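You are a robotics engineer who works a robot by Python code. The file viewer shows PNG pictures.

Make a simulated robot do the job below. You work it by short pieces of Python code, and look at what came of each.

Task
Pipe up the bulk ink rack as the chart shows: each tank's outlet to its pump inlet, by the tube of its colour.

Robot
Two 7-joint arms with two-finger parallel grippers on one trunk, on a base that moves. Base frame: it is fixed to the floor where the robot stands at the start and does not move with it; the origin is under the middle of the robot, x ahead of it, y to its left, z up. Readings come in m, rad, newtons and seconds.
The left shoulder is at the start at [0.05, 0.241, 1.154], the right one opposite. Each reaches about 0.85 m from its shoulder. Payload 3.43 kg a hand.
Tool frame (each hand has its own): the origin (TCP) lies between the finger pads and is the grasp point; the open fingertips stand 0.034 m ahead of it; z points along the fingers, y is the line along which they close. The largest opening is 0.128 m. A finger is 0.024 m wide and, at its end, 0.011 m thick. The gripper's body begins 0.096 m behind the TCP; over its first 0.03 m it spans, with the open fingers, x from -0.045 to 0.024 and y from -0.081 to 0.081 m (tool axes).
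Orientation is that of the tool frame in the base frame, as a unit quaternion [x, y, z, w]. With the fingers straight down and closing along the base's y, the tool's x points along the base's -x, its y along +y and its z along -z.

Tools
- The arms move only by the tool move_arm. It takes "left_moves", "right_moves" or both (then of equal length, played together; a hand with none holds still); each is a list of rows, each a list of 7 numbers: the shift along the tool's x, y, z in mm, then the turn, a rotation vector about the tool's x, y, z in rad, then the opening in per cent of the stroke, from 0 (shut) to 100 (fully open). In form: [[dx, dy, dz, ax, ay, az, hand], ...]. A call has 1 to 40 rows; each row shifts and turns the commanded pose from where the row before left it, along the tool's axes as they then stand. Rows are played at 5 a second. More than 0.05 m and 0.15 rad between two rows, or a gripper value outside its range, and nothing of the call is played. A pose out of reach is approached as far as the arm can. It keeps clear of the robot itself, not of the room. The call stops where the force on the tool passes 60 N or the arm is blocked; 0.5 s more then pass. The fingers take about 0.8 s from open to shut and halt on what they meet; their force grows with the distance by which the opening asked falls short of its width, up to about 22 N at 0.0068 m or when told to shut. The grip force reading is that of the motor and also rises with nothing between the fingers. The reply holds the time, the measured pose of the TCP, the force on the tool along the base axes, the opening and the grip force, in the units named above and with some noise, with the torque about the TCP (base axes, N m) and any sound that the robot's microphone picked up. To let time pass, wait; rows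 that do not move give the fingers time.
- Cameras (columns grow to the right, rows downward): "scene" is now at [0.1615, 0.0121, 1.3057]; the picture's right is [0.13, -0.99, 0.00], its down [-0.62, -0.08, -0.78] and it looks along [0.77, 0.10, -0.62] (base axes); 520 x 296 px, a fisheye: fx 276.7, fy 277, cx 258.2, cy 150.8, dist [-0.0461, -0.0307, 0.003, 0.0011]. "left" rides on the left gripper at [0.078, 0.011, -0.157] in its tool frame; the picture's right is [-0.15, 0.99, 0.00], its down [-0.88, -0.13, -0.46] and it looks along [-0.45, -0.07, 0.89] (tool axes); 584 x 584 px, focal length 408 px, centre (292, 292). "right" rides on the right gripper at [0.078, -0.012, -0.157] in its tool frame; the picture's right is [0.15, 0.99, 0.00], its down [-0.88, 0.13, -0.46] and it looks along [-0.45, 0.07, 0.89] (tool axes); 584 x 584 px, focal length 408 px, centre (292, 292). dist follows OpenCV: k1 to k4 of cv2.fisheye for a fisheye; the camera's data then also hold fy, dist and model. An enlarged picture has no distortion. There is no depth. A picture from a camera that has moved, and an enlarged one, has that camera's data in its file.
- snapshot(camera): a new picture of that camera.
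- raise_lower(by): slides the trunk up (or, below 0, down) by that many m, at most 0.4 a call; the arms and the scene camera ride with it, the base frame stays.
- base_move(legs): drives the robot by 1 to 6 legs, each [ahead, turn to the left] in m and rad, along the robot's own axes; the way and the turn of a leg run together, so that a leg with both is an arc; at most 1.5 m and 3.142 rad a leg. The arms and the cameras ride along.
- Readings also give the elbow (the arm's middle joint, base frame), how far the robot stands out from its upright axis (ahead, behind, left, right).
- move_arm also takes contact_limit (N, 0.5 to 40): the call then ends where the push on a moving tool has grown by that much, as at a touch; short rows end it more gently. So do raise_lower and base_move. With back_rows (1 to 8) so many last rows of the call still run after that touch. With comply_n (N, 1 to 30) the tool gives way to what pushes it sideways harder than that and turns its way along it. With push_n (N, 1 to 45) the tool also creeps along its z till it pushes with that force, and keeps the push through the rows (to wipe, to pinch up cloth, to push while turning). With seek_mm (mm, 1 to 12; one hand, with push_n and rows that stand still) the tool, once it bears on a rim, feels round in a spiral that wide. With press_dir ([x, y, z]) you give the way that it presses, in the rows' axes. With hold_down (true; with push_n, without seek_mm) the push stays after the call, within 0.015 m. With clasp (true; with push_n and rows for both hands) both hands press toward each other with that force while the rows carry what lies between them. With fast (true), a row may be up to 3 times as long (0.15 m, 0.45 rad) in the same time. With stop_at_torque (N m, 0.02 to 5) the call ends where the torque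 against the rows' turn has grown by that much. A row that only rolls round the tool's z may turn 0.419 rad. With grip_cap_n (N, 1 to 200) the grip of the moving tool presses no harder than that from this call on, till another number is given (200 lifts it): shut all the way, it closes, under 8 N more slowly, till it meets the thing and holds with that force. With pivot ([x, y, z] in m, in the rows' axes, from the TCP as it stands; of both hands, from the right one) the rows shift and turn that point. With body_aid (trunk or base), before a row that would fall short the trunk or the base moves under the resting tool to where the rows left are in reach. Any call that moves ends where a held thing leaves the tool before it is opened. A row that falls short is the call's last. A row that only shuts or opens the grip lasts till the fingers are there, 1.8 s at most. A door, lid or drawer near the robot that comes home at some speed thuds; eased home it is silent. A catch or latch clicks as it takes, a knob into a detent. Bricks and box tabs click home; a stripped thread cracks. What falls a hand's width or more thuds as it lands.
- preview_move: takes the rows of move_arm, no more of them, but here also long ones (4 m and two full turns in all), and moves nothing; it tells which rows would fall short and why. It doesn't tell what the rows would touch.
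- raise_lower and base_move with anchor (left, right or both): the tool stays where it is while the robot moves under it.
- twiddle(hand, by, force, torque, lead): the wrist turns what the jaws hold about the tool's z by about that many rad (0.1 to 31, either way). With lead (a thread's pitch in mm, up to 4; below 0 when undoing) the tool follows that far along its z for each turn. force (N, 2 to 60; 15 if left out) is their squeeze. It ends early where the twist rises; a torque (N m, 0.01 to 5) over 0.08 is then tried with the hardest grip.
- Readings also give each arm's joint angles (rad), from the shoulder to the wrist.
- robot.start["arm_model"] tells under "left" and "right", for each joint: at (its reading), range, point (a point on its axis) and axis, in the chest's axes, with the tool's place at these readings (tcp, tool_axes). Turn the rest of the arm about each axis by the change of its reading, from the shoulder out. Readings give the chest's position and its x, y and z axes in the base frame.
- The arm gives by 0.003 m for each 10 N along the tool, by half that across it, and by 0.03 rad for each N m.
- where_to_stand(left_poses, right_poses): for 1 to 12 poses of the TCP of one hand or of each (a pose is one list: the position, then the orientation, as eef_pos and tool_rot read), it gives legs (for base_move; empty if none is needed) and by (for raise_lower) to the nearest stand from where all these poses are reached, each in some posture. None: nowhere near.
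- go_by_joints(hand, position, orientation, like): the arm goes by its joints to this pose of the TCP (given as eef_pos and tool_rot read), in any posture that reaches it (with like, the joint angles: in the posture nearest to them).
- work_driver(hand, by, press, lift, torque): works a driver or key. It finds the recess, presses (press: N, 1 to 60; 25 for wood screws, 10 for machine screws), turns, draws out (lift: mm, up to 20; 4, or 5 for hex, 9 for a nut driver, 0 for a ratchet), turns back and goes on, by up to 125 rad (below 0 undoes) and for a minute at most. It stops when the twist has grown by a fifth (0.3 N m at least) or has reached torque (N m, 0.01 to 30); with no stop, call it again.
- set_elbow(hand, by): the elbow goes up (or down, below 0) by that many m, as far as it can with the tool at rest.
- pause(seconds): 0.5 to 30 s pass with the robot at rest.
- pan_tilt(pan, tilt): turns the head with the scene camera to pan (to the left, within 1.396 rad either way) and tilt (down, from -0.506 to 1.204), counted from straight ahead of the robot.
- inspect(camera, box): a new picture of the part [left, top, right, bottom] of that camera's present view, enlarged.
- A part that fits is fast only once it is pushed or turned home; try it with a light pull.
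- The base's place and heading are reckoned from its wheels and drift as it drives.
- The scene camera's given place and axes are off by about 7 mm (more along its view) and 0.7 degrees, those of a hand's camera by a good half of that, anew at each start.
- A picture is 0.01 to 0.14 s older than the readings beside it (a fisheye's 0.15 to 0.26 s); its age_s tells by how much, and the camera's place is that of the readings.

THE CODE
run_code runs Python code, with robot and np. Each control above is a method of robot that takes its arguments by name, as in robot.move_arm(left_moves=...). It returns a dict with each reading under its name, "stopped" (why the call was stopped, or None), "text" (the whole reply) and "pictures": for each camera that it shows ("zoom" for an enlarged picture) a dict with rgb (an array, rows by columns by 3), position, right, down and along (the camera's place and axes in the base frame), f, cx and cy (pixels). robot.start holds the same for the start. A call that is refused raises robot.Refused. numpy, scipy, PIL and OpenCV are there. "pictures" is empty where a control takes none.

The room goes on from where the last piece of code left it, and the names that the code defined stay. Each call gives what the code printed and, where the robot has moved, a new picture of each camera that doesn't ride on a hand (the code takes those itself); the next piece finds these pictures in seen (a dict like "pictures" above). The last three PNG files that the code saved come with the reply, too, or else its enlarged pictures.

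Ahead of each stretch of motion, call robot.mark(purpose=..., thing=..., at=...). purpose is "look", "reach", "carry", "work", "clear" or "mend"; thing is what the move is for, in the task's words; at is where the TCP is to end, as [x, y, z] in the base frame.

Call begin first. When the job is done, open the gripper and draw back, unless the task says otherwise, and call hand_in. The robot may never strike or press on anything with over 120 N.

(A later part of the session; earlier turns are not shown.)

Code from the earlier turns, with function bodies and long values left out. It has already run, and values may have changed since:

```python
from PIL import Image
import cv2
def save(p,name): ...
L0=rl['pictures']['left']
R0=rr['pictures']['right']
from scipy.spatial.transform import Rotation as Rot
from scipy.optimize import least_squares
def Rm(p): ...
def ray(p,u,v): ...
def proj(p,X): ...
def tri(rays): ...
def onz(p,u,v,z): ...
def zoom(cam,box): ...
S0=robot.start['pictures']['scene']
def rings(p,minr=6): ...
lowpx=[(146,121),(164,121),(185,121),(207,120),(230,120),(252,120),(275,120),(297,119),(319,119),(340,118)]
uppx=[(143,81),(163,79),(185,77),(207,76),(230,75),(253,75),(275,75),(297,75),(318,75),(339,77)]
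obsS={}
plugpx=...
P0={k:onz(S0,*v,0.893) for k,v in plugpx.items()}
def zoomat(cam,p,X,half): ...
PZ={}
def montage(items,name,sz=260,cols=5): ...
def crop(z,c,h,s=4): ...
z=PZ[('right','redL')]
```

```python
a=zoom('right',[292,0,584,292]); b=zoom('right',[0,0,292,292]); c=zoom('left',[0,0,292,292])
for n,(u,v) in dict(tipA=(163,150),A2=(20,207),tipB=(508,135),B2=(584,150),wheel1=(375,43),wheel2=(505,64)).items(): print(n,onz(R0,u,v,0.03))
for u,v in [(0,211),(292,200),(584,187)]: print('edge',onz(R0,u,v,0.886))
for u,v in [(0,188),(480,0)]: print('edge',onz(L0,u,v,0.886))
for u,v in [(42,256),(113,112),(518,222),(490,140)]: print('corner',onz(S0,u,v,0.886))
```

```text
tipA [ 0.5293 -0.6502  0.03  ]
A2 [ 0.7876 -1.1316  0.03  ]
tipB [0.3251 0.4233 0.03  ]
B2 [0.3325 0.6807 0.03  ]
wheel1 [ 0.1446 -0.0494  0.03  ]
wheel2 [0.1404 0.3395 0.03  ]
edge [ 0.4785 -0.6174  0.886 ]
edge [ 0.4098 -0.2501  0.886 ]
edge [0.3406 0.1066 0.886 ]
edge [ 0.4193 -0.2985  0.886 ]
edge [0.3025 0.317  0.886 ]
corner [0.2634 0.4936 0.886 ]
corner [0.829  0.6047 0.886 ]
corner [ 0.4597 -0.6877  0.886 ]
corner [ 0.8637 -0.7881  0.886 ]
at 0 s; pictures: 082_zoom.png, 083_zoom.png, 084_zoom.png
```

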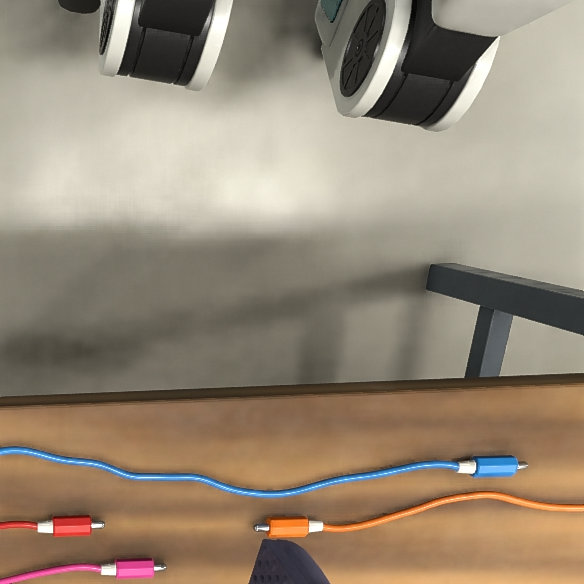

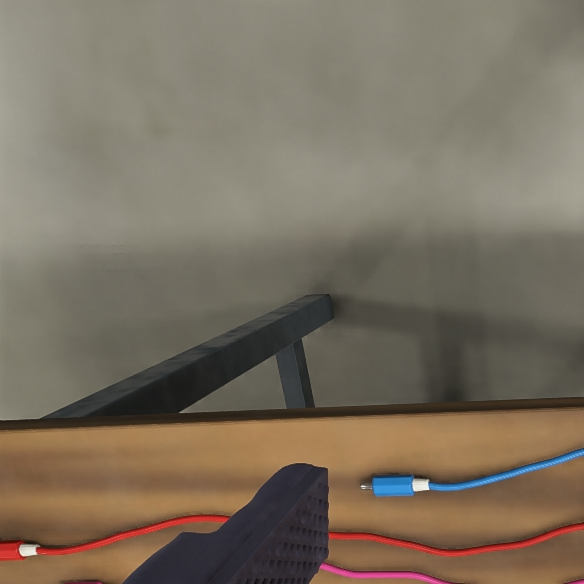

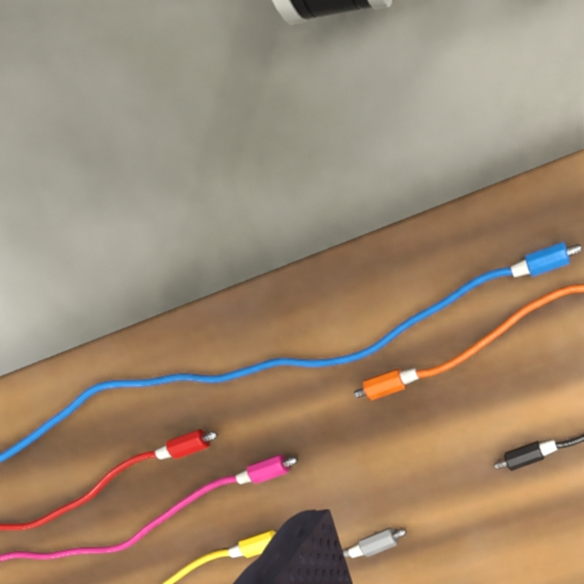

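```python
from scipy.spatial import ConvexHull
from scipy.ndimage import map_coordinates, gaussian_filter
from scipy.optimize import minimize
BL,BR=0.013,0.0065/np.cos(np.pi/8)
def ringpts(x,r,n,ph=0): 
    t=ph+np.arange(n)*2*np.pi/n; return np.c_[np.full(n,x),r*np.cos(t),r*np.sin(t)]
PARTS=dict(body=np.vstack([ringpts(s*(BL-0.001),BR,8,np.pi/8) for s in(-1,1)]+[ringpts(s*BL,BR-0.001,8,np.pi/8) for s in(-1,1)]),
 relief=np.vstack([ringpts(-BL,0.0044,16),ringpts(-BL-0.010,0.0035,16)]),
 pin=np.vstack([ringpts(BL,0.0026,12),ringpts(BL+0.007,0.0026,12),ringpts(BL+0.0083,0.0019,12),ringpts(BL+0.009,0.0009,12)]))
def plugR(yaw,pitch=0,roll=0): return Rot.from_euler('ZYX',[yaw,pitch,roll]).as_matrix()
def hulls(p,c,R):
    out={}
    for k,v in PARTS.items():
        uv=proj(p,c+v@R.T); out[k]=uv[ConvexHull(uv).vertices]
    return out
def inside(h,pts,m=0):
    e=np.roll(h,-1,0)-h; n=np.c_[e[:,1],-e[:,0]]; n/=np.linalg.norm(n,axis=1)[:,None]+1e-12
    return (((pts[:,None,:]-h[None])*n[None]).sum(2)<m).all(1)
def samples(h,N):
    e=np.roll(h,-1,0)-h; l=np.linalg.norm(e,axis=1); cs=np.r_[0,np.cumsum(l)]
    s=(np.arange(N)+.5)/N*cs[-1]; i=np.clip(np.searchsorted(cs,s)-1,0,len(l)-1)
    return h[i]+e[i]*((s-cs[i])/l[i])[:,None], np.c_[e[i,1],-e[i,0]]/l[i][:,None], cs[-1]/N
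def featimg(p):
    im=np.asarray(p['rgb']).astype(float); s=im.sum(2,keepdims=True)+25
    ch=(im+8.3)/s
    return np.dstack([ch*4,0.25*np.log(s)])
def bil(F,pts):
    return cv2.remap(F,pts[:,0].astype(np.float32)[None],pts[:,1].astype(np.float32)[None],cv2.INTER_LINEAR,borderMode=cv2.BORDER_REPLICATE)[0]
def score(p,F,c,R,d):
    H=hulls(p,c,R); sc=0
    for k,N,w in (('body',90,1),('relief',36,0.8),('pin',24,0.4)):
        pts,n,ds=samples(H[k],N)
        ok=np.ones(N,bool) if k=='body' else ~inside(H['body'],pts,1.0)
        g=np.linalg.norm(bil(F,pts+n*d)-bil(F,pts-n*d),axis=1)
        sc+=w*ds*(np.tanh(g/0.6)*ok).sum()
    return sc
def fit_table_plug(p,c0,yaw0,search=0.014):
    F0=featimg(p).astype(np.float32); z=c0[2]
    mmpx=p['f']/((c0-p['position'])@p['along'])/1000
    F=cv2.GaussianBlur(F0,(0,0),0.6*mmpx); best=[]
    if search>0:
        for dx in np.arange(-search,search+1e-6,0.002):
            for dy in np.arange(-search,search+1e-6,0.002):
                best.append((score(p,F,c0+[dx,dy,0],plugR(yaw0),1.0*mmpx),dx,dy))
        _,dx,dy=max(best)
    else: dx=dy=0
    x=np.array([dx*1000,dy*1000,0.])
    for sg,d in ((0.6,1.0),(0.2,0.35)):
        F=cv2.GaussianBlur(F0,(0,0),max(0.7,sg*mmpx))
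        f=lambda x:-score(p,F,c0+[x[0]/1000,x[1]/1000,0],plugR(yaw0+x[2]*0.08),max(1.0,d*mmpx))
        r=minimize(f,x,method='Nelder-Mead',options=dict(initial_simplex=x+np.vstack([np.zeros(3),np.eye(3)*sg*1.5]),xatol=0.02,fatol=0.01)); x=r.x
    return c0+[x[0]/1000,x[1]/1000,0],yaw0+x[2]*0.08,-r.fun/mmpx
def overlay(p,c,R,half=None,sz=260):
    H=hulls(p,c,R); cc=proj(p,c)
    if half is None: half=p['f']/((c-p['position'])@p['along'])*0.03
    s=sz/(2*half); M=np.array([[s,0,-s*(cc[0]-half)],[0,s,-s*(cc[1]-half)]],float)
    im=cv2.warpAffine(np.asarray(p['rgb']).astype(np.uint8),M,(sz,sz),flags=cv2.INTER_CUBIC)
    for h in H.values(): cv2.polylines(im,[np.round((h*s+M[:,2])*16).astype(np.int32)],True,(0,255,255),1,cv2.LINE_AA,4)
    return im
import time
t0=time.time()
TH=0.188
skip={('left','purpleR'),('left','yellowL'),('right','greenR'),('right','blackR'),('right','whiteR'),('right','greyR'),('right','yellowR'),('right','redR')}
PF={};ims={'scene':[],'left':[],'right':[]}
for (cam,k),z in PZ.items():
    if (cam,k) in skip: continue
    yaw0=TH+(np.pi/2 if k[-1]=='L' else -np.pi/2)+(0.25 if k.startswith('green') else 0)
    c0=P0[k] if cam=='scene' else PF[('scene',k)][0]
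    PF[(cam,k)]=fit_table_plug(z,c0.copy(),yaw0,0.016)
    c,y,s=PF[(cam,k)]; ims[cam].append((k,overlay(z,c,plugR(y))))
    print(cam,k,c,round(y,3),round(s,1))
for cam in ims: montage(ims[cam],cam+'_m.png')
print(time.time()-t0)
```

```text
scene greenL [0.472  0.4862 0.893 ] 2.028 62.4
scene greenR [0.6648 0.0792 0.893 ] -1.134 55.4
left greenR [0.6673 0.0721 0.893 ] -1.125 56.2
scene blackL [0.4256 0.4846 0.893 ] 1.787 30.5
scene blackR [0.5172 0.0426 0.893 ] -1.393 38.2
left blackR [0.521  0.0361 0.893 ] -1.373 24.8
scene orangeL [0.3763 0.4027 0.893 ] 1.788 35.6
left orangeL [0.3819 0.3884 0.893 ] 1.745 53.9
scene orangeR [ 0.4556 -0.0411  0.893 ] -1.395 53.9
left orangeR [ 0.4599 -0.046   0.893 ] -1.392 61.5
right orangeR [ 0.4645 -0.0479  0.893 ] -1.396 60.5
scene blueL [0.3948 0.0796 0.893 ] 1.75 73.3
left blueL [0.3998 0.0723 0.893 ] 1.746 79.0
right blueL [0.4042 0.0706 0.893 ] 1.741 69.4
scene blueR [ 0.4717 -0.3623  0.893 ] -1.399 68.4
right blueR [ 0.4817 -0.365   0.893 ] -1.396 71.0
scene purpleL [ 0.6849 -0.0195  0.893 ] 1.742 57.8
left purpleL [ 0.6878 -0.0254  0.893 ] 1.755 60.6
right purpleL [ 0.6922 -0.0264  0.893 ] 1.757 61.8
scene purpleR [ 0.764  -0.4576  0.893 ] -1.398 59.6
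right purpleR [ 0.7734 -0.4615  0.893 ] -1.386 67.4
scene whiteL [ 0.6554 -0.1155  0.893 ] 1.754 41.1
left whiteL [ 0.6587 -0.1204  0.893 ] 1.759 39.1
right whiteL [ 0.6634 -0.1213  0.893 ] 1.757 45.5
scene whiteR [ 0.7365 -0.553   0.893 ] -1.391 45.2
scene greyL [ 0.5661 -0.0744  0.893 ] 1.824 42.8
left greyL [ 0.5696 -0.0793  0.893 ] 1.829 33.7
right greyL [ 0.5743 -0.0807  0.893 ] 1.831 40.8
scene greyR [ 0.6779 -0.5056  0.893 ] -1.32 37.7
scene yellowL [ 0.5546 -0.161   0.893 ] 1.752 44.8
right yellowL [ 0.5631 -0.166   0.893 ] 1.766 52.0
scene yellowR [ 0.6362 -0.5987  0.893 ] -1.402 48.5
scene pinkL [ 0.5008 -0.1367  0.893 ] 1.754 57.5
left pinkL [ 0.505  -0.1402  0.893 ] 1.758 58.1
right pinkL [ 0.5098 -0.1421  0.893 ] 1.758 53.8
scene pinkR [ 0.5828 -0.575   0.893 ] -1.389 55.1
right pinkR [ 0.5928 -0.5768  0.893 ] -1.39 55.1
scene redL [ 0.4758 -0.1858  0.893 ] 1.745 68.7
left redL [ 0.48   -0.1885  0.893 ] 1.76 72.9
right redL [ 0.4848 -0.1904  0.893 ] 1.76 74.5
scene redR [ 0.5571 -0.6237  0.893 ] -1.368 77.1
38.900429248809814
at 0 s; pictures: scene_m.png, left_m.png, right_m.png
```

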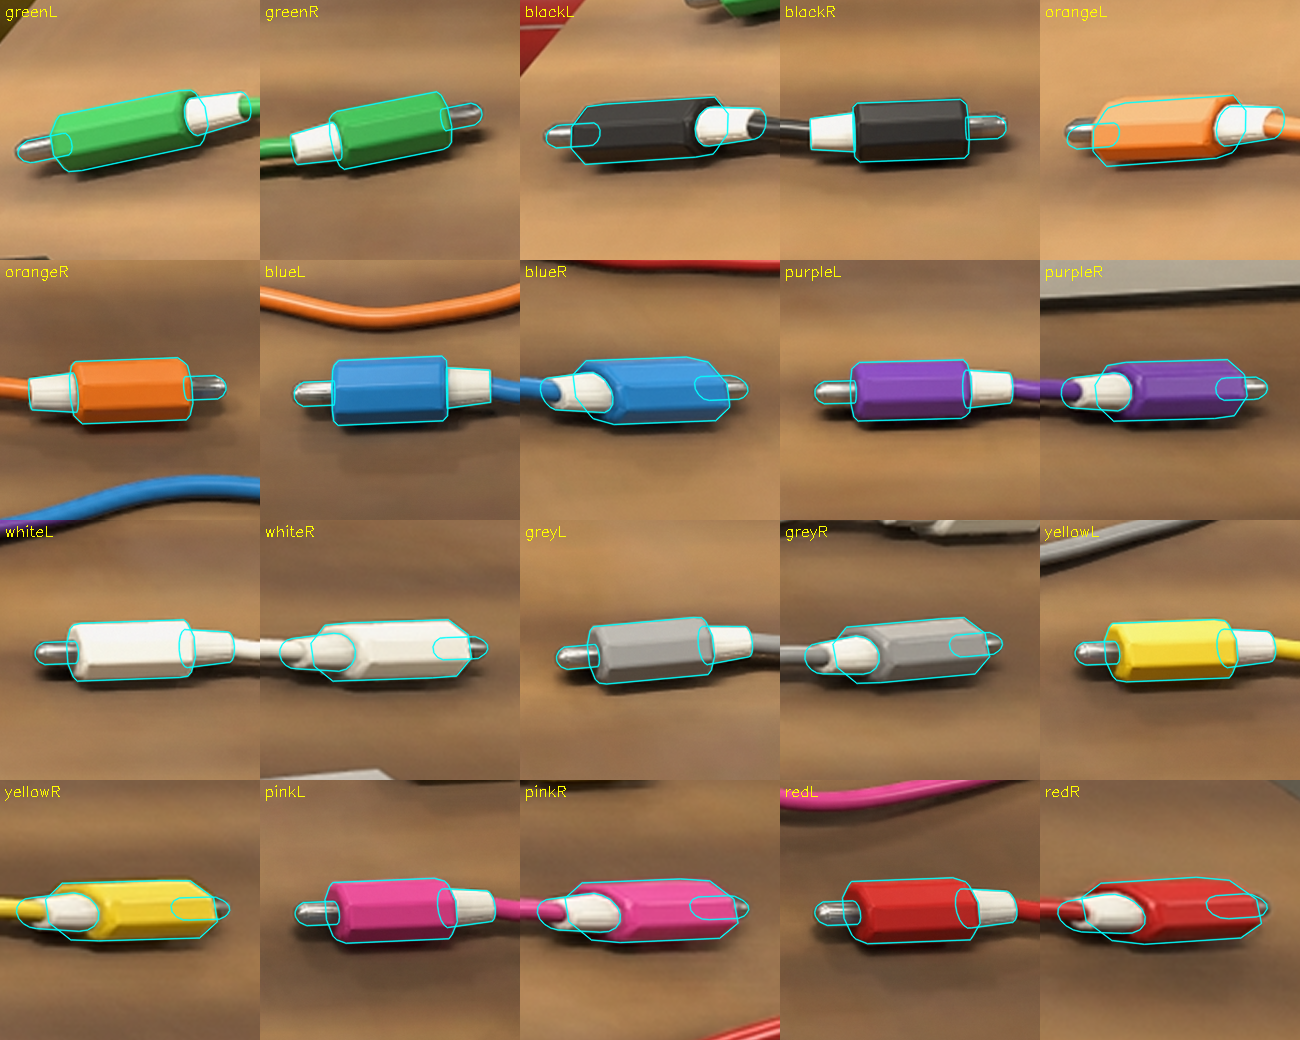

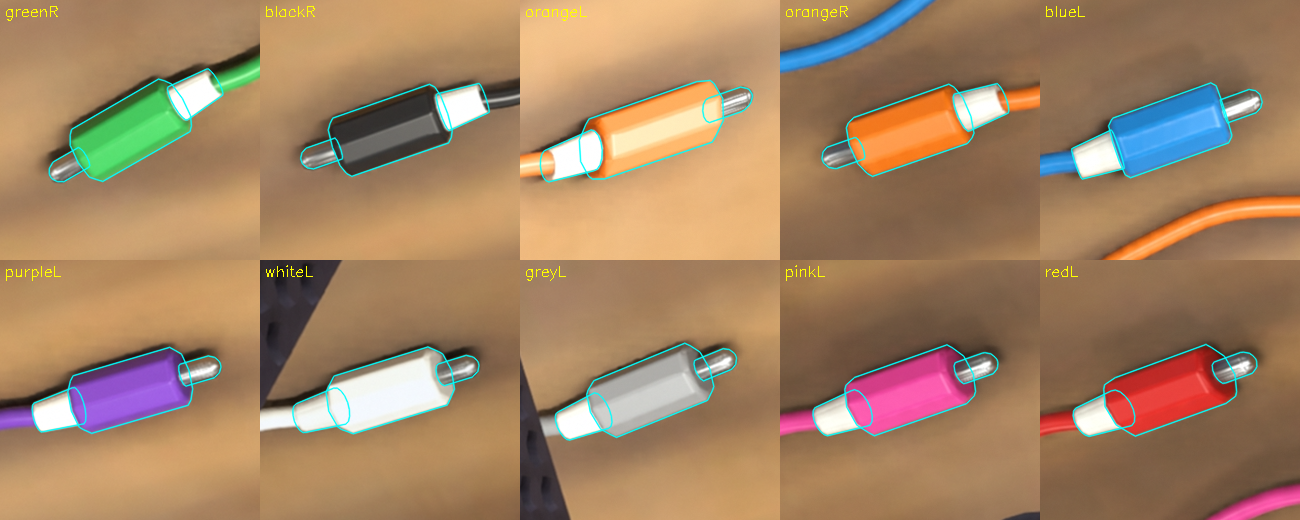

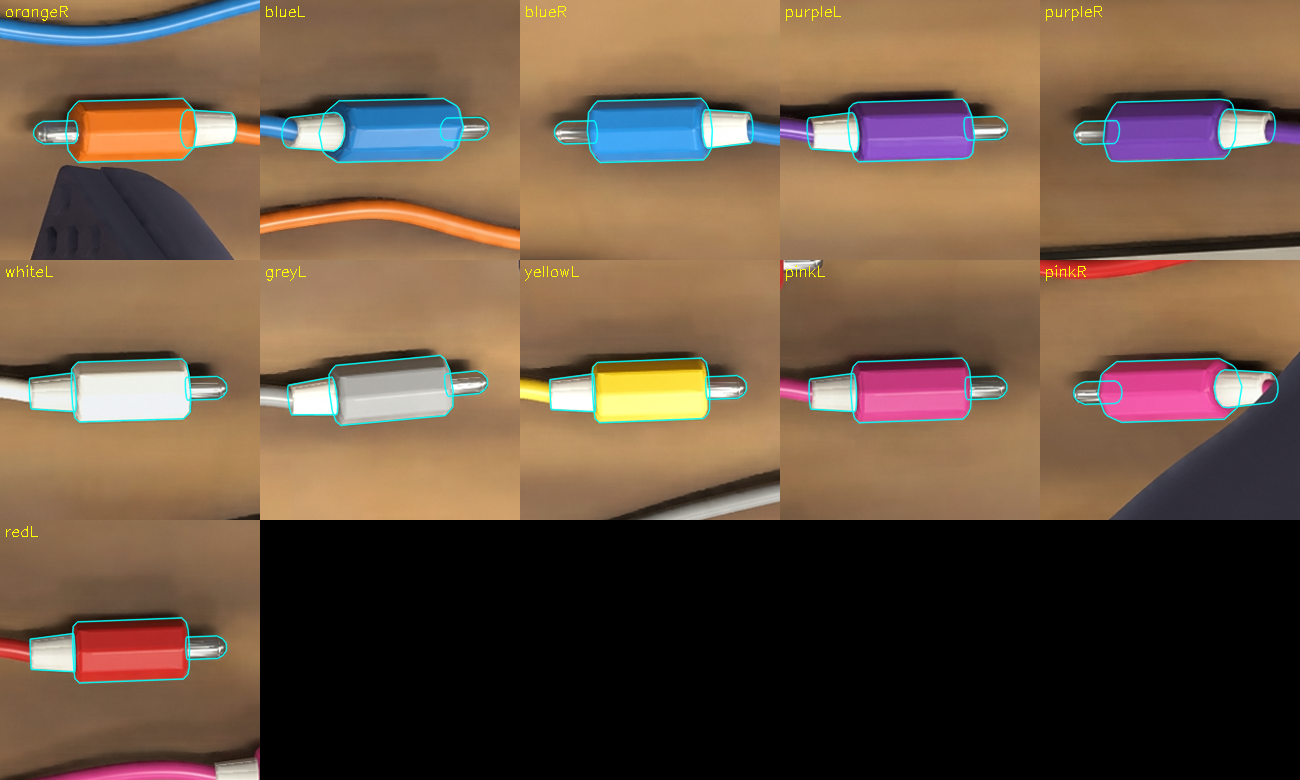

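```python
def nrm(p,uv): return np.array([(uv[0]-p['cx'])/p['f'],(uv[1]-p['cy'])/p['f']])
OBS=[]  # cam, pos, R, key, normalized uv, view id
for (row,i),(z,b) in obsS.items(): OBS.append(('scene',np.array(z['position']),Rm(z),(row,i),nrm(z,b['hole']),0))
for (cam,k),(c,y,s) in PF.items():
    z=PZ[(cam,k)]; OBS.append((cam,np.array(z['position']),Rm(z),k,nrm(z,proj(z,c)),0))
lp={1:(473,333),2:(436,344),3:(399,355),4:(363,365),5:(326,374),6:(291,384),7:(257,393),8:(224,401),9:(192,410)}
rp={7:(475,451),8:(440,452)}
for cam,p,d in (('left',L0,lp),('right',R0,rp)):
    for i,(u,v) in d.items():
        z=zoom(cam,[u-48,v-48,u+48,v+48]); o,dd=ray(p,u,v); c=proj(z,o+dd); rs=rings(z)
        if not rs: print(cam,i,'none'); continue
        b=min(rs,key=lambda r:np.linalg.norm(r['ring']-c))
        e=np.linalg.norm(b['ring']-c); print(cam,i+1,b['ring'].round(1),b['hole'].round(1),np.round(b['ax'],1),e.round(1))
        if e<30: OBS.append((cam,np.array(z['position']),Rm(z),('low',i),nrm(z,b['hole']),0))
keys=list(plugpx)
def port(rk,row,i):
    x,y,th,zl,pit,sb,zu,dv=rk
    n=np.array([np.cos(th),np.sin(th),0]); l=np.array([-np.sin(th),np.cos(th),0])
    return np.array([x,y,zl if row=='low' else zu])+l*(4.5-i)*pit+((sb*n+dv*l) if row=='up' else 0)
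def corr(pos,R,cc): return pos+R.T@cc[:3], Rot.from_rotvec(cc[3:6]).as_matrix().T@R
def unpack(x): return {'scene':x[0:6],'left':x[6:12],'right':x[12:18]},x[18:26],x[26],x[27:].reshape(-1,2)
def res(x):
    cc,rk,zp,pl=unpack(x); r=[]
    for cam,pos,R,k,uv,_ in OBS:
        X=port(rk,*k) if isinstance(k,tuple) else np.r_[pl[keys.index(k)],zp]
        p2,R2=corr(pos,R,cc[cam]); c=R2@(X-p2); r+=list((c[:2]/c[2]-uv)/0.0004)
    for cam,s in (('scene',1),('left',.55),('right',.55)):
        r+=list(cc[cam]/(s*np.array([.004,.004,.007,.007,.007,.007])))
    r.append(rk[7]/0.001)
    return np.array(r)
x0=np.r_[np.zeros(18),0.745,0.13,TH,0.935,0.056,0.05,1.04,0,0.893,np.array([P0[k][:2] for k in keys]).ravel()]
sol=least_squares(res,x0,x_scale=0.001,loss='soft_l1'); cc,rk,zp,pl=unpack(sol.x)
sd=np.sqrt(np.diag(np.linalg.inv(sol.jac.T@sol.jac)))
print(cc,'\n',rk,zp,'\n',sd[18:27]); r=res(sol.x); print(np.sqrt(np.mean(r**2)),np.abs(r).max(),r[-19:].round(1))
PL={k:(np.r_[pl[i],zp],np.mean([PF[(c,k)][1] for c in('scene','left','right') if (c,k) in PF])) for i,k in enumerate(keys)}
th=rk[2]; U=np.array([np.cos(th),np.sin(th),0]); V=np.array([-np.sin(th),np.cos(th),0])
for k in keys: print(k,PL[k][0],round(PL[k][1],3),'uv',(PL[k][0]@U).round(3),(PL[k][0]@V).round(3))
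for row in('low','up'):
    for i in (0,9): X=port(rk,row,i); print(row,i+1,X,X@U,X@V)
```

```text
left 2 [ 64.4 359.5] [ 64.4 359.6] [59.2 96.4] 237.2
left 3 [289.5 292.6] [289.3 292.7] [59.1 96.5] 2.4
left 4 [285.8 287.8] [285.8 287.8] [59.2 92.4] 7.6
left 5 [282.3 287.3] [282.2 287.2] [58.8 89.4] 10.9
left 6 [290.6 291.4] [290.7 291.6] [57.7 87.6] 1.7
left 7 [292.5 287.7] [292.4 287.8] [56.2 86.9] 4.5
left 8 [293.8 288.8] [293.9 288.9] [53.9 86.8] 3.9
left 9 [294.3 294.5] [294.5 294.7] [51.5 87.2] 3.2
left 10 [488.9 239.8] [489. 240.] [51.4 87.3] 203.7
right 8 [293.8 294.2] [293.7 294.5] [61.7 95.9] 3.0
right 9 [292.3 292.5] [292.5 294.4] [60.3 93. ] 0.6
{'scene': array([ 0.0059,  0.0018,  0.0097,  0.0057,  0.0019, -0.0037]), 'left': array([ 0.0004,  0.0054, -0.0001,  0.0084, -0.0004, -0.0026]), 'right': array([ 0.0014, -0.0032, -0.0025, -0.0006,  0.0011,  0.0005])} 
 [ 0.7413  0.1233  0.1872  0.9378  0.0553  0.0489  1.0368 -0.0001] 0.8940283349194758 
 [0.0058 0.0027 0.0031 0.0051 0.0006 0.0008 0.0044 0.0001 0.0054]
47.73123713077954 426.50297511295963 [ 1.5  0.5  1.4  0.8  0.3 -0.5  0.2  2.4 -0.   2.2 -0.1 -0.7  0.6 -1.5 -0.7 -0.2  0.3  0.1 -0.1]
greenL [0.4751 0.4708 0.894 ] 2.028 uv 0.554 0.374
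greenR [0.667  0.0724 0.894 ] -1.129 uv 0.669 -0.053
blackL [0.4295 0.4689 0.894 ] 1.787 uv 0.509 0.381
blackR [0.5213 0.036  0.894 ] -1.383 uv 0.519 -0.062
orangeL [0.3814 0.3886 0.894 ] 1.766 uv 0.447 0.311
orangeR [ 0.4606 -0.0464  0.894 ] -1.395 uv 0.444 -0.131
blueL [0.4002 0.0721 0.894 ] 1.745 uv 0.407 -0.004
blueR [ 0.4776 -0.3635  0.894 ] -1.398 uv 0.402 -0.446
purpleL [ 0.6879 -0.025   0.894 ] 1.751 uv 0.671 -0.153
purpleR [ 0.7693 -0.4598  0.894 ] -1.392 uv 0.67 -0.595
whiteL [ 0.6591 -0.1198  0.894 ] 1.757 uv 0.625 -0.24
whiteR [ 0.7421 -0.5545  0.894 ] -1.391 uv 0.626 -0.683
greyL [ 0.5701 -0.0792  0.894 ] 1.828 uv 0.545 -0.184
greyR [ 0.6834 -0.5068  0.894 ] -1.32 uv 0.577 -0.625
yellowL [ 0.5591 -0.1647  0.894 ] 1.759 uv 0.519 -0.266
yellowR [ 0.6422 -0.5993  0.894 ] -1.402 uv 0.519 -0.708
pinkL [ 0.5057 -0.1406  0.894 ] 1.757 uv 0.471 -0.232
pinkR [ 0.5886 -0.5751  0.894 ] -1.389 uv 0.471 -0.675
redL [ 0.4809 -0.189   0.894 ] 1.755 uv 0.437 -0.275
redR [ 0.5634 -0.6234  0.894 ] -1.368 uv 0.438 -0.717
low 1 [0.695  0.3678 0.9378] 0.7513008251507122 0.23206779072546802
low 10 [ 0.7876 -0.1212  0.9378] 0.7513008251507123 -0.26562090028712576
up 1 [0.7431 0.3768 1.0368] 0.8002054207296937 0.23194335311793712
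up 10 [ 0.8357 -0.1122  1.0368] 0.8002054207296937 -0.26574533789465665
at 0 s; pictures: 093_zoom.png, 094_zoom.png, 095_zoom.png
```

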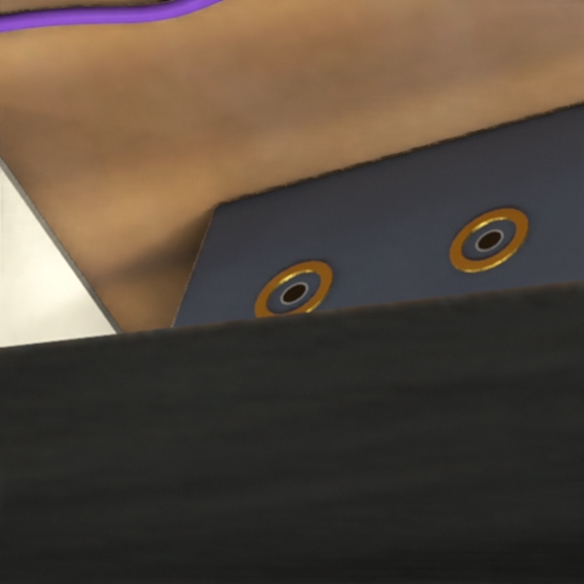

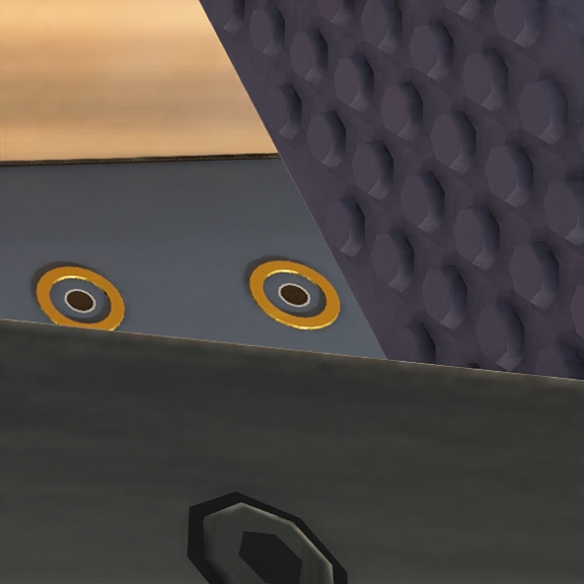

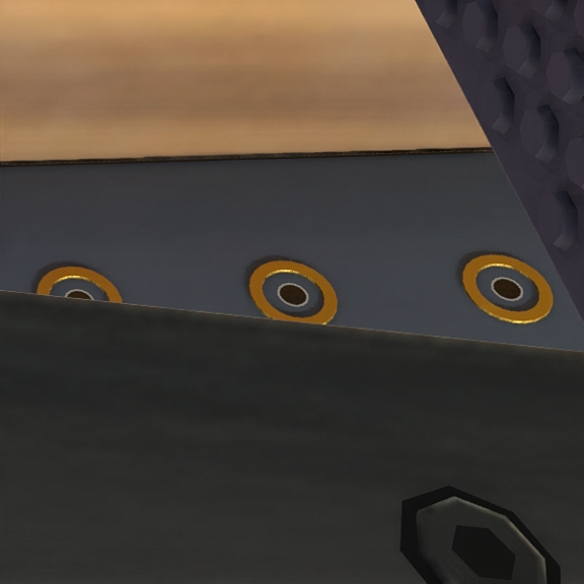

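```python
print([ (i+1,proj(R0,port(rk,'low',i)).round(0)) for i in range(4,10)])
OBS=[(c,p,R,(('low',k[1]-2) if (c=='right' and isinstance(k,tuple)) else k),uv,v) for c,p,R,k,uv,v in OBS]
sol=least_squares(res,sol.x,x_scale=0.001,loss='soft_l1'); cc,rk,zp,pl=unpack(sol.x)
sd=np.sqrt(np.diag(np.linalg.inv(sol.jac.T@sol.jac)))
print(cc,'\n',rk,zp,'\n',sd[18:27]); r=res(sol.x); print(np.sqrt(np.mean(r**2)),np.abs(r).max(),r[-19:].round(1))
print([(o[0],o[3],r[2*j:2*j+2].round(1)) for j,o in enumerate(OBS) if np.abs(r[2*j:2*j+2]).max()>1.0])
PL={k:(np.r_[pl[i],zp],np.mean([PF[(c,k)][1] for c in('scene','left','right') if (c,k) in PF])) for i,k in enumerate(keys)}
th=rk[2]; U=np.array([np.cos(th),np.sin(th),0]); V=np.array([-np.sin(th),np.cos(th),0])
for k in keys: print(k,PL[k][0],round(PL[k][1],3),'uv',(PL[k][0]@U).round(3),(PL[k][0]@V).round(3))
for row in('low','up'):
    for i in (0,9): X=port(rk,row,i); print(row,i+1,X,X@U,X@V)
def cp(p,cam):
    q=dict(p); pos,R=corr(np.array(p['position']),Rm(p),cc[cam]); q['position']=pos; q['right'],q['down'],q['along']=R; return q
Sc,Lc,Rc=cp(S0,'scene'),cp(L0,'left'),cp(R0,'right')
print('knee',tri([ray(Lc,147,11),ray(Rc,466,57)]),tri([ray(Lc,147,11),ray(Rc,345,37)]))
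# rack outline from the scene zooms
def onu(p,u,v,uu):
    o,d=ray(p,u,v); X=o+d*(uu-o@U)/(d@U); return np.array([X@U,X@V,X[2]])
z=cp(obsS[('low',0)][0],'scene'); ul=port(rk,'low',0)@U; uu=port(rk,'up',0)@U
print('low top-left',onu(z,140,162,ul),'bottom',onu(z,224,402,ul),'up bottom',onu(z,188,89,uu))
z=cp(obsS[('up',0)][0],'scene'); t=onu(z,179,202,uu); print('up top-left',t); X=onz(z,240,174,t[2]); print('tank foot',X@U,X@V)
print('tank cap',onu(Sc,230,18,X@U))
for n,(u,v) in dict(chartBL=(369,143),chartBR=(467,136),tabFL=(42,256),tabBL=(113,112),tabFR=(518,222)).items():
    X=onz(Sc,u,v,zp-0.0065); print(n,X@U,X@V)
X=onz(Rc,292,204,zp-0.0065); print('edge',X@U)
```

```text
[(5, array([513., 449.])), (6, array([478., 450.])), (7, array([443., 451.])), (8, array([407., 452.])), (9, array([372., 453.])), (10, array([338., 454.]))]
{'scene': array([ 0.0055,  0.0026,  0.01  ,  0.0061,  0.0022, -0.0034]), 'left': array([ 0.0003,  0.0034, -0.0005,  0.0039,  0.001 , -0.0016]), 'right': array([ 0.0013, -0.002 , -0.0023,  0.0015, -0.    ,  0.0002])} 
 [ 0.7453  0.1242  0.1872  0.9347  0.0557  0.0499  1.0342 -0.    ] 0.8918433290756195 
 [0.0053 0.0027 0.0029 0.005  0.0005 0.0007 0.0043 0.0001 0.0053]
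0.34378114505624385 1.551667914312808 [ 1.4  0.6  1.4  0.9  0.3 -0.5  0.2  1.6 -0.1  1.   0.3 -0.4  0.6 -0.9 -0.6  0.4 -0.   0.1 -0. ]
[('left', 'blueL', array([1.1, 0.2]))]
greenL [0.4764 0.4728 0.8918] 2.028 uv 0.556 0.376
greenR [0.6693 0.0729 0.8918] -1.129 uv 0.671 -0.053
blackL [0.4305 0.4709 0.8918] 1.787 uv 0.511 0.383
blackR [0.5226 0.0364 0.8918] -1.383 uv 0.52 -0.061
orangeL [0.3822 0.3904 0.8918] 1.766 uv 0.448 0.312
orangeR [ 0.4615 -0.0462  0.8918] -1.395 uv 0.445 -0.131
blueL [0.401  0.0727 0.8918] 1.745 uv 0.408 -0.003
blueR [ 0.4786 -0.3646  0.8918] -1.398 uv 0.402 -0.447
purpleL [ 0.6899 -0.0249  0.8918] 1.751 uv 0.673 -0.153
purpleR [ 0.7712 -0.4613  0.8918] -1.392 uv 0.672 -0.597
whiteL [ 0.6609 -0.1201  0.8918] 1.757 uv 0.627 -0.241
whiteR [ 0.7442 -0.5565  0.8918] -1.391 uv 0.628 -0.685
greyL [ 0.5716 -0.0793  0.8918] 1.828 uv 0.547 -0.184
greyR [ 0.6851 -0.5087  0.8918] -1.32 uv 0.578 -0.627
yellowL [ 0.5604 -0.165   0.8918] 1.759 uv 0.52 -0.266
yellowR [ 0.6437 -0.6014  0.8918] -1.402 uv 0.521 -0.711
pinkL [ 0.5069 -0.1408  0.8918] 1.757 uv 0.472 -0.233
pinkR [ 0.5901 -0.5772  0.8918] -1.389 uv 0.472 -0.677
redL [ 0.4819 -0.1894  0.8918] 1.755 uv 0.438 -0.276
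redR [ 0.5645 -0.6256  0.8918] -1.368 uv 0.438 -0.72
low 1 [0.6986 0.3707 0.9347] 0.7553995895634141 0.23412898014108818
low 10 [ 0.792  -0.1223  0.9347] 0.7553995895634141 -0.267585501529041
up 1 [0.7476 0.3799 1.0342] 0.8052706262180085 0.23410733882248042
up 10 [ 0.841  -0.113   1.0342] 0.8052706262180086 -0.2676071428476487
knee (array([ 0.2326, -0.0639,  0.8205]), [15.9, 15.9]) (array([ 0.178 , -0.1743,  0.4204]), [0.7, 0.7])
low top-left [0.7554 0.2699 0.9883] bottom [0.7554 0.27   0.8867] up bottom [0.8053 0.2688 0.9913]
up top-left [0.8053 0.2699 1.0673]
tank foot 0.8345017647357755 0.25702582000650465
tank cap [0.8345 0.0058 1.1759]
chartBL 0.70703166150818 -0.352654326797076
chartBR 0.7354061115335317 -0.7963067321191508
tabFL 0.3549710274510271 0.41927129385094947
tabBL 0.9258211512786854 0.42688640309237735
tabFR 0.3309540089837355 -0.762663528656447
edge 0.35806439876715834
at 0 s; pictures: none, as the robot has not moved
```

```python
UP=np.array([0,0,1.])
def toolR(yaw,a,roll=0,flip=False):
    d=np.array([np.cos(yaw),np.sin(yaw),0]); up=Rot.from_rotvec(d*roll).apply(UP)
    z=np.sin(a)*d-np.cos(a)*up; x=-np.cos(a)*d-np.sin(a)*up
    if flip: x=-x
    return np.c_[x,np.cross(z,x),z]
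def pose7(p,R): return list(map(float,np.r_[p,Rot.from_matrix(R).as_quat()]))
def ins(row,i,a,roll=0):
    R=toolR(th,a,roll); return port(rk,row,i)-U*0.013-R[:,2]*0.03,R
def pick(k,a):
    c,y=PL[k]; R=toolR(y,a); return c-R[:,2]*0.03,R
a=np.radians(25)
def wts(l,r):
    kw={}
    if l: kw['left_poses']=[pose7(*p) for p in l]
    if r: kw['right_poses']=[pose7(*p) for p in r]
    try: x=robot.where_to_stand(**kw); print(x['text'])
    except Exception as e: print('ERR',e)
wts([ins('up',0,a),ins('up',4,a)],[ins('up',5,a),ins('up',9,a)])
wts([ins('up',0,a),ins('up',6,a)],[ins('up',3,a),ins('up',9,a)])
wts([ins('up',0,0),ins('up',4,0)],[ins('up',5,0),ins('up',9,0)])
wts([pick('purpleL',a),ins('up',6,a)],[pick('purpleR',a),ins('low',8,a)])
wts([pick('greenL',a),ins('low',3,a)],[pick('greenR',a),ins('up',5,a)])
wts([pick('redL',a)],[pick('redR',a)])
```

```text
legs: [[0.225, 0.0], [0.0, 0.262]]
by: 0.0
legs: None
by: None
legs: None
by: None
legs: [[0.0, -0.588], [0.2704, 0.0], [0.0, 0.588]]
by: 0.0
legs: [[0.0, 0.464], [0.1677, 0.0], [0.0, -0.202]]
by: 0.0
legs: [[0.0, -0.785], [0.2121, 0.0], [0.0, 0.785]]
by: 0.0
at 0 s; pictures: scene
```

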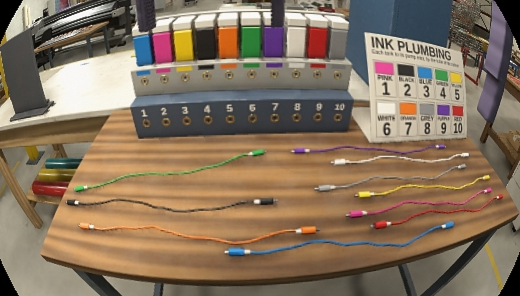

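```python
AM=robot.start['arm_model']
def rotm(ax,t):
    ax=ax/np.linalg.norm(ax); K=np.array([[0,-ax[2],ax[1]],[ax[2],0,-ax[0]],[-ax[1],ax[0],0]]); return np.eye(3)+np.sin(t)*K+(1-np.cos(t))*K@K
AMn={h:dict(at=np.array(m['at']),rng=np.array(m['range']),pt=np.array(m['point']),ax=np.array(m['axis']),tcp=np.array(m['tcp']),R=Rot.from_matrix(np.array(m['tool_axes']).T).as_matrix()) for h,m in AM.items()}
def fk(h,q):
    m=AMn[h]; R=np.eye(3); t=np.zeros(3); P=[];A=[]
    for j in range(7):
        P.append(R@m['pt'][j]+t); A.append(R@m['ax'][j])
        Rj=rotm(m['ax'][j],q[j]-m['at'][j]); t=t+R@(m['pt'][j]-Rj@m['pt'][j]); R=R@Rj
    return R@m['tcp']+t,R@m['R'],np.array(P),np.array(A)
def ik(h,p,Rt,q0,it=60,mid=0.0):
    m=AMn[h]; q=np.array(q0,float); lo,hi=m['rng'].T
    for _ in range(it):
        pp,R,P,A=fk(h,q); e=np.r_[p-pp,0.25*Rot.from_matrix(Rt@R.T).as_rotvec()]
        if np.linalg.norm(e)<1e-4: break
        J=np.vstack([np.cross(A,pp-P).T,0.25*A.T]); act=np.ones(7)
        for _2 in range(3):
            Ja=J*act; Ji=Ja.T@np.linalg.inv(Ja@Ja.T+1e-4*np.eye(6)); dq=Ji@e
            if mid: 
                s=(q-(lo+hi)/2)/((hi-lo)/2); dq+=(np.diag(act)-Ji@Ja)@(-mid*s**7)
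            bad=((q<=lo+1e-6)&(dq<0))|((q>=hi-1e-6)&(dq>0))
            if not bad.any(): break
            act[bad]=0
        q=np.clip(q+dq*min(1,0.3/np.abs(dq).max()),lo,hi)
    return q,np.linalg.norm(e)
def getpose(r,h): return np.array(r[h+'_eef_pos']),Rot.from_quat(r[h+'_tool_rot']).as_matrix()
def rows_from(p0,R0,wps):
    rows=[]
    for p,R,g in wps:
        rows.append([float(v) for v in np.r_[R0.T@(p-p0)*1000,Rot.from_matrix(R0.T@R).as_rotvec(),g]]); p0,R0=p,R
    return rows
p0,Rr0=getpose(robot.start,'right')
Rb=toolR(np.pi,np.radians(60))
w=[(np.array([0.35,-0.15,1.05]),toolR(np.pi/2,0.0),0),(np.array([0.3,-0.1,0.9]),toolR(np.pi*0.75,np.radians(40)),0)]+[(np.array([x,0.0,0.86]),toolR(np.pi*0.75,np.radians(40)),0) for x in np.arange(0.28,0.0,-0.02)]
x=robot.preview_move(right_moves=rows_from(p0,Rr0,w)); print(x.keys()); print(x['text'])
```

```text
dict_keys(['stopped', 'text', 'right hand would fall short', 'pictures'])
right hand would fall short: row 3, 4, 5, 6, 7, 8, 9, 10, 11, 12, 13, 14, 15, 16, 17 (row 3: joint 1, 2 at its end (1 is at the shoulder); short by 0.078 m and 0.0 rad; no clear posture reaches the last pose from here; it does with the base -0.2 m ahead and 0.0 to the left; with body_aid the robot looks for a place from which the rows are in reach)
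at 0 s; pictures: scene
```

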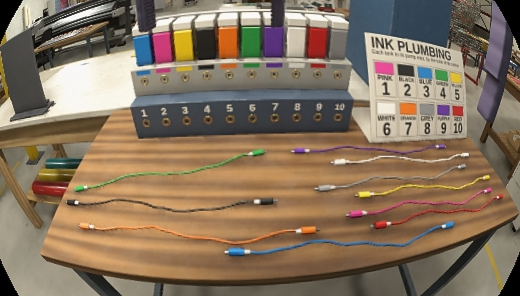

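```python
import datetime; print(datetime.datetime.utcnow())
for h in('left','right'):
    p,R,P,A=fk(h,np.zeros(7)); print(h,p,'\n',R.round(2),'\n',P,'\n',A.round(2))
def chestT(su,sv,hd,z):
    Rc=Rot.from_euler('z',th+hd).as_matrix(); return su*U+sv*V+UP*z,Rc
def ikw(h,p,R,ch,q0,**k): return ik(h,ch[1].T@(p-ch[0]),ch[1].T@R,q0,**k)
rng=np.random.default_rng(0)
ch=chestT(0.2,-0.1,0,1.2)
for h,tg in (('left',[ins('low',5,a),pick('whiteL',a)]),('right',[ins('up',7,a),pick('whiteR',a)])):
    for t in tg:
        sols=[]
        for _ in range(40):
            lo,hi=AMn[h]['rng'].T; q,e=ikw(h,*t,ch,rng.uniform(lo,hi),mid=0.05)
            if e<1e-3: sols.append(np.r_[q,fk(h,q)[2][3]])
        sols=np.array(sols); sols=sols[np.argsort(sols[:,-1]+10*(sols[:,5]>0))]
        print(h,len(sols)); print(sols[::2].round(2))
```

```text
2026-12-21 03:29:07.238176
left [ 0.05    0.2411 -0.846 ] 
 [[-1.  0. -0.]
 [ 0.  1. -0.]
 [ 0. -0. -1.]] 
 [[ 0.05    0.1767  0.    ]
 [ 0.05    0.2411  0.    ]
 [ 0.05    0.2411 -0.093 ]
 [ 0.0699  0.2411 -0.31  ]
 [ 0.0499  0.2411 -0.4061]
 [ 0.0499  0.2412 -0.61  ]
 [ 0.0499  0.2412 -0.665 ]] 
 [[ 0. -1.  0.]
 [ 1.  0. -0.]
 [ 0. -0.  1.]
 [-0. -1. -0.]
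 [ 0. -0.  1.]
 [-0. -1.  0.]
 [ 0.  0.  1.]]
right [ 0.0499 -0.2413 -0.8459] 
 [[-1.  0. -0.]
 [ 0.  1. -0.]
 [ 0. -0. -1.]] 
 [[ 0.05   -0.1768  0.    ]
 [ 0.05   -0.2412  0.    ]
 [ 0.05   -0.2412 -0.093 ]
 [ 0.07   -0.2413 -0.3099]
 [ 0.05   -0.2412 -0.4059]
 [ 0.0499 -0.2412 -0.6099]
 [ 0.05   -0.2412 -0.6649]] 
 [[ 0. -1.  0.]
 [-1.  0.  0.]
 [-0. -0. -1.]
 [ 0. -1. -0.]
 [-0.  0. -1.]
 [-0. -1.  0.]
 [-0. -0. -1.]]
left 9
[[ 0.57 -0.39 -0.27  1.74 -0.37 -1.96  0.19  0.22  0.12 -0.23]
 [ 1.29  0.37 -1.32  1.74  0.92 -1.63  1.26  0.34  0.34 -0.08]
 [ 2.11  0.16 -2.32  1.74  1.55 -0.84  1.54  0.32  0.28  0.15]
 [ 0.59 -0.33 -0.32  1.74  2.86  1.98 -2.88  0.23  0.14 -0.23]
 [ 1.34  0.38 -1.37  1.74 -2.19  1.6  -1.86  0.34  0.34 -0.06]]
Traceback (most recent call last):
  File "code14", line 16, in <module>
    sols=np.array(sols); sols=sols[np.argsort(sols[:,-1]+10*(sols[:,5]>0))]
                                              ~~~~^^^^^^
IndexError: too many indices for array: array is 1-dimensional, but 2 were indexed
at 0 s; pictures: none, as the robot has not moved
```

```python
def Ry(t): c,s=np.cos(t),np.sin(t); return np.array([[c,0,s],[0,1,0],[-s,0,c]])
R00=np.diag([-1.,1,-1]); PSI=np.radians(np.arange(-180,180,4.))
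def aik(h,p,R,wb=-1,psi=PSI):
    """chest frame; returns q (n,7), elbow (n,3), margin (n)"""
    sg=1 if h=='left' else -1; S=np.array([0.05,sg*0.2412,0]); W=p-R[:,2]*0.236-S; D=np.linalg.norm(W)
    l1,l2=np.hypot(.02,.31),np.hypot(.02,.30); c=(D*D-l1*l1-l2*l2)/(2*l1*l2)
    if abs(c)>1: return None
    q4=np.arccos(c)+np.arctan2(.02,.31)+np.arctan2(.02,.30)
    e0=np.array([.02,0,-.31]); w=e0+Ry(-q4)@np.array([-.02,0,-.30]); w/=np.linalg.norm(w)
    b=e0-(e0@w)*w; b/=np.linalg.norm(b); F0=np.c_[w,b,np.cross(w,b)]
    n=W/D; dn=-UP+n[2]*n; dn/=np.linalg.norm(dn); out=sg*np.cross(n,dn)
    B=np.cos(psi)[:,None]*dn+np.sin(psi)[:,None]*out
    R3=np.stack([np.tile(n,(len(psi),1)),B,np.cross(n,B)],2)@F0.T
    e=Rot.from_matrix(R3).as_euler('YXZ'); q=np.zeros((len(psi),7)); q[:,0]=-e[:,0]; q[:,1]=sg*e[:,1]; q[:,2]=sg*e[:,2]; q[:,3]=q4
    Rw=(R3@Ry(-q4)).transpose(0,2,1)@R@R00
    e=Rot.from_matrix(Rw).as_euler('ZYZ')
    if wb>0: e=np.c_[e[:,0]+np.pi,-e[:,1],e[:,2]+np.pi]
    e=(e+np.pi)%(2*np.pi)-np.pi
    q[:,4]=sg*e[:,0]; q[:,5]=-e[:,1]; q[:,6]=sg*e[:,2]
    lo,hi=AMn[h]['rng'].T; mg=np.minimum(q-lo,hi-q).min(1)
    return q,S+R3@e0,mg,D
import warnings; warnings.filterwarnings('ignore')
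def best(h,p,R,ch,wb=-1):
    s=aik(h,ch[1].T@(p-ch[0]),ch[1].T@R,wb)
    if s is None: return -1,None,None
    q,el,mg,D=s; sg=1 if h=='left' else -1
    m=np.minimum(mg,(0.606-D)*10); m=np.where((PSI>0.6)&(PSI<2.6),m,-1)
    # keep the elbow off the chest
    m=np.minimum(m,np.maximum(sg*el[:,1]-0.2,el[:,0]-0.2)*5)
    i=np.argmax(m-0.02*np.abs(PSI-1.5)); return m[i],q[i],PSI[i]
t=ins('low',5,a); m,q,ps=best('left',*t,ch); print(m,q,ps,ch[1]@fk('left',q)[0]+ch[0]-t[0])
t=ins('up',7,a); m,q,ps=best('right',*t,ch); print(m,q,ps,ch[1]@fk('right',q)[0]+ch[0]-t[0])
CON=dict(blue=(0,2),pink=(1,0),yellow=(2,4),black=(3,1),orange=(4,6),green=(5,3),purple=(6,8),white=(7,5),red=(8,9),grey=(9,7))
def tasks(col,a):
    u,l=CON[col]
    pL,pR=(('up',u),('low',l)) if u<l else (('low',l),('up',u))
    return [('left',pick(col+'L',a)),('right',pick(col+'R',a))],[('left',ins(*pL,a)),('right',ins(*pR,a))]
svs=np.arange(-0.4,0.16,0.05)
print(svs.round(2))
for col in CON:
    pk,it=tasks(col,a); print(col)
    for hd in(-0.5,-0.25,0,0.25,0.5):
        s=''
        for sv in svs:
            ch=chestT(0.2,sv,hd,1.2)
            m1=min(best(h,*t,ch)[0] for h,t in pk); m2=min(best(h,*t,ch)[0] for h,t in it)
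            s+=('P' if m1>0.1 else '.')+('I' if m2>0.1 else '.')+' '
        print('  %5.2f'%hd,s)
```

```text
0.7153852453443521 [ 1.7262  0.3718 -1.8332  1.7414  1.2363 -1.2686  1.4561] 1.8151424220741028 [ 0.0001 -0.0001 -0.    ]
0.6732284354969537 [ 1.9165  0.314  -1.8087  1.4981  1.5014 -1.3001  1.2039] 1.8849555921538759 [-0.0001 -0.0001 -0.0001]
[-0.4  -0.35 -0.3  -0.25 -0.2  -0.15 -0.1  -0.05 -0.    0.05  0.1   0.15]
blue
  -0.50 .. .. .. .. .. .. .. P. P. P. P. P. 
  -0.25 .. .. .. .. .. .. .. .. .. P. .I .I 
   0.00 .. .. .. .. .. .. .. .. .I .I .I .I 
   0.25 .. .. .. .. .. .. .I .I .I .I .I .I 
   0.50 P. .. .. .. .I .I .I .I .I .I .I .. 
pink
  -0.50 .. .. P. P. P. P. P. P. .. .. .. .. 
  -0.25 .. P. P. P. P. P. .. .. .. .. .. .. 
   0.00 .. .. .. .. P. .. .. .. .. .I .I .I 
   0.25 .. .. .. .. .. .. .. .I .I .I .I .I 
   0.50 .. .. .. .. .. .. .I .I .I .I .I .I 
yellow
  -0.50 .. P. P. P. P. P. P. P. .. .. .I .I 
  -0.25 P. P. P. P. P. P. .. .. .I .I .I .I 
   0.00 .. .. .. .. .. .. .I .I .I .I .I .I 
   0.25 .. .. .. .. .I .I .I .I .I .I .I .. 
   0.50 .. .. .I .I .I .I .I .I .I .. .. .. 
black
  -0.50 .. .. .. .. .. .. .. .. .. .. .. .. 
  -0.25 .. .. .. .. .. .. .. .. .. .I .I .I 
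   0.00 .. .. .. .. .. .. .. .I .I .I .I .I 
   0.25 .. .. .. .. .. PI PI PI PI PI .I .I 
   0.50 .. .. .. P. PI PI PI PI PI PI .I .. 
orange
  -0.50 .. .. .. .. .. .. .. .I .I .I .I .I 
  -0.25 .. .. .. .. .. .I .I .I .I .I .I .I 
   0.00 .. .. .. .I .I .I .I .I .I .I .I .. 
   0.25 .. .I .I PI PI PI PI PI .I .. .. .. 
   0.50 .I .I PI PI PI PI PI .. .. .. .. .. 
green
  -0.50 .. .. .. .. .. .. .. .. .. .. .I .I 
  -0.25 .. .. .. .. .. .. .. .I .I .I .I .I 
   0.00 .. .. .. .. .. .I .I PI PI .I .I .I 
   0.25 .. .. .. .I .I PI PI PI PI PI PI .. 
   0.50 .. .I .I PI PI PI .I .I .I .. P. P. 
purple
  -0.50 .. .. .. .. .. .I .I .I .I .I .I .I 
  -0.25 P. P. .. .I PI PI PI PI .I .I .I .. 
   0.00 P. PI PI PI PI PI .I .I .I .. .. .. 
   0.25 PI PI PI PI .I .I .I .. .. .. .. .. 
   0.50 .I .I .I .I .. .. .. .. .. .. .. .. 
white
  -0.50 .. .. .. .. .. .. .. .. .I .I .I .I 
  -0.25 .. .. .. .. .. .I .I .I .I .I .I .I 
   0.00 P. P. P. PI PI .I .I .I .I .I .I .. 
   0.25 P. PI PI .I .I .I .I .I .I .. .. .. 
   0.50 .I .I .I .I .I .I .I .. .. .. .. .. 
red
  -0.50 .. .. P. P. PI PI PI .I .I .I .. .. 
  -0.25 .. P. PI PI PI .I .I .I .I .. .. .. 
   0.00 .I .I .I .I .I .I .I .. .. .. .. .. 
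   0.25 .I .I .I .I .I .. .. .. .. .. .. .. 
   0.50 .I .I .. .. .. .. .. .. .. .. .. .. 
grey
  -0.50 .. .. P. P. P. PI PI PI PI .I .I .I 
  -0.25 .. P. P. PI PI PI PI .I .I .I .. .. 
   0.00 .. .I .I .I .I .I .I .I .I .. .. .. 
   0.25 .I .I .I .I .I .I .I .. .. .. .. .. 
   0.50 .I .I .I .I .. .. .. .. .. .. .. ..
at 0 s; pictures: none, as the robot has not moved
```

```python
def stand_of(x):
    if x.get('legs') is None: return None
    px,py,hd=0.0014,0.0041,-0.002
    for d,t in x['legs']:
        px+=d*np.cos(hd+t/2); py+=d*np.sin(hd+t/2); hd+=t
    P=np.array([px,py,0]); return round(P@U,3),round(P@V,3),round(hd-th,3),x['by']
for uu in (0.7,0.75,0.8,0.85,0.9,0.95,1.0,1.1):
    R=toolR(th,np.radians(25))
    x=robot.where_to_stand(left_poses=[pose7(uu*U+0.14*V+UP*1.25,R)],right_poses=[pose7(uu*U-0.34*V+UP*1.25,R)])
    print(uu,stand_of(x))
z=zoom('scene',[355,20,480,150]); zc=cp(z,'scene')
BLc=onz(zc,35,455,0.885); BRc=onz(zc,332,440,0.885); print(BLc@U,BLc@V,BRc@U,BRc@V)
ex=(BRc-BLc)/np.linalg.norm(BRc-BLc); nn=np.cross(UP,ex)
for nm,B,px in(('L',BLc,(40,210)),('R',BRc,(355,206))):
    o,d=ray(zc,*px); X=o+d*((B-o)@ex)/(d@ex); print(nm,X@U,X@V,X[2])
```

```text
0.7 (np.float64(0.223), np.float64(-0.039), np.float64(0.073), 0.0)
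0.75 (np.float64(0.223), np.float64(-0.039), np.float64(0.073), 0.0)
0.8 (np.float64(0.223), np.float64(-0.039), np.float64(0.073), 0.0)
0.85 None
0.9 None
0.95 None
1.0 None
1.1 None
0.7071636172298151 -0.35738804107414035 0.7206237950726785 -0.779953372583467
L 0.8608865564077433 -0.35249142995729354 1.14820749611438
R 0.8739937978012069 -0.775068003722011 1.1469285007505086
at 0 s; pictures: scene, 113_zoom.png
```

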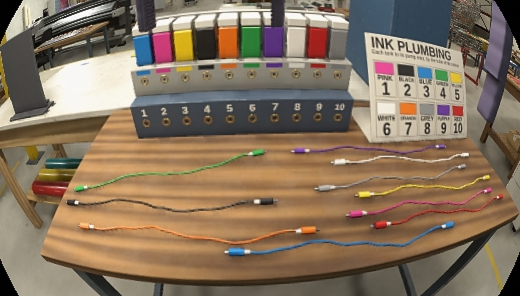

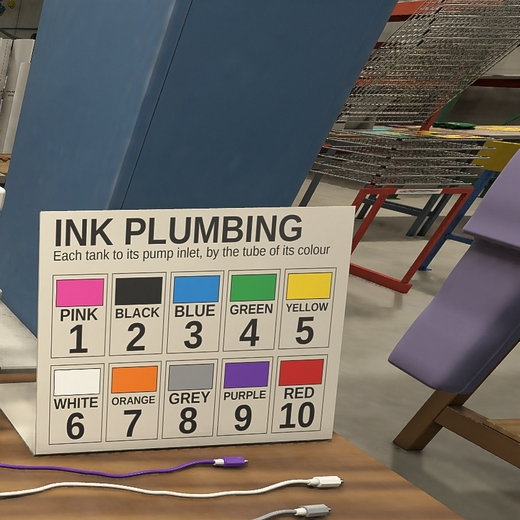

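```python
def probe(su,sv,hd):
    ch=chestT(su,sv,hd,1.2); R=toolR(th+hd,np.radians(25))
    L=[pose7(ch[0]+ch[1]@np.array(p),R) for p in([0.70,0.24,0.05],[0.1,0.82,0.05])]
    Rr=[pose7(ch[0]+ch[1]@np.array(p),R) for p in([0.70,-0.24,0.05],[0.1,-0.82,0.05])]
    return stand_of(robot.where_to_stand(left_poses=L,right_poses=Rr))
for hd in(-0.5,0,0.5):
    for sv in(-0.18,-0.1):
        print(hd,sv,[ (su,None if (s:=probe(su,sv,hd)) is None else tuple(float(t) for t in s)) for su in(-0.5,0.18,0.22,0.26,0.30)])
```

```text
-0.5 -0.18 [(-0.5, None), (0.18, None), (0.22, None), (0.26, None), (0.3, None)]
-0.5 -0.1 [(-0.5, None), (0.18, None), (0.22, None), (0.26, None), (0.3, None)]
0 -0.18 [(-0.5, None), (0.18, None), (0.22, None), (0.26, None), (0.3, None)]
0 -0.1 [(-0.5, None), (0.18, None), (0.22, None), (0.26, None), (0.3, None)]
0.5 -0.18 [(-0.5, None), (0.18, None), (0.22, None), (0.26, None), (0.3, None)]
0.5 -0.1 [(-0.5, None), (0.18, None), (0.22, None), (0.26, None), (0.3, None)]
at 0 s; pictures: scene
```

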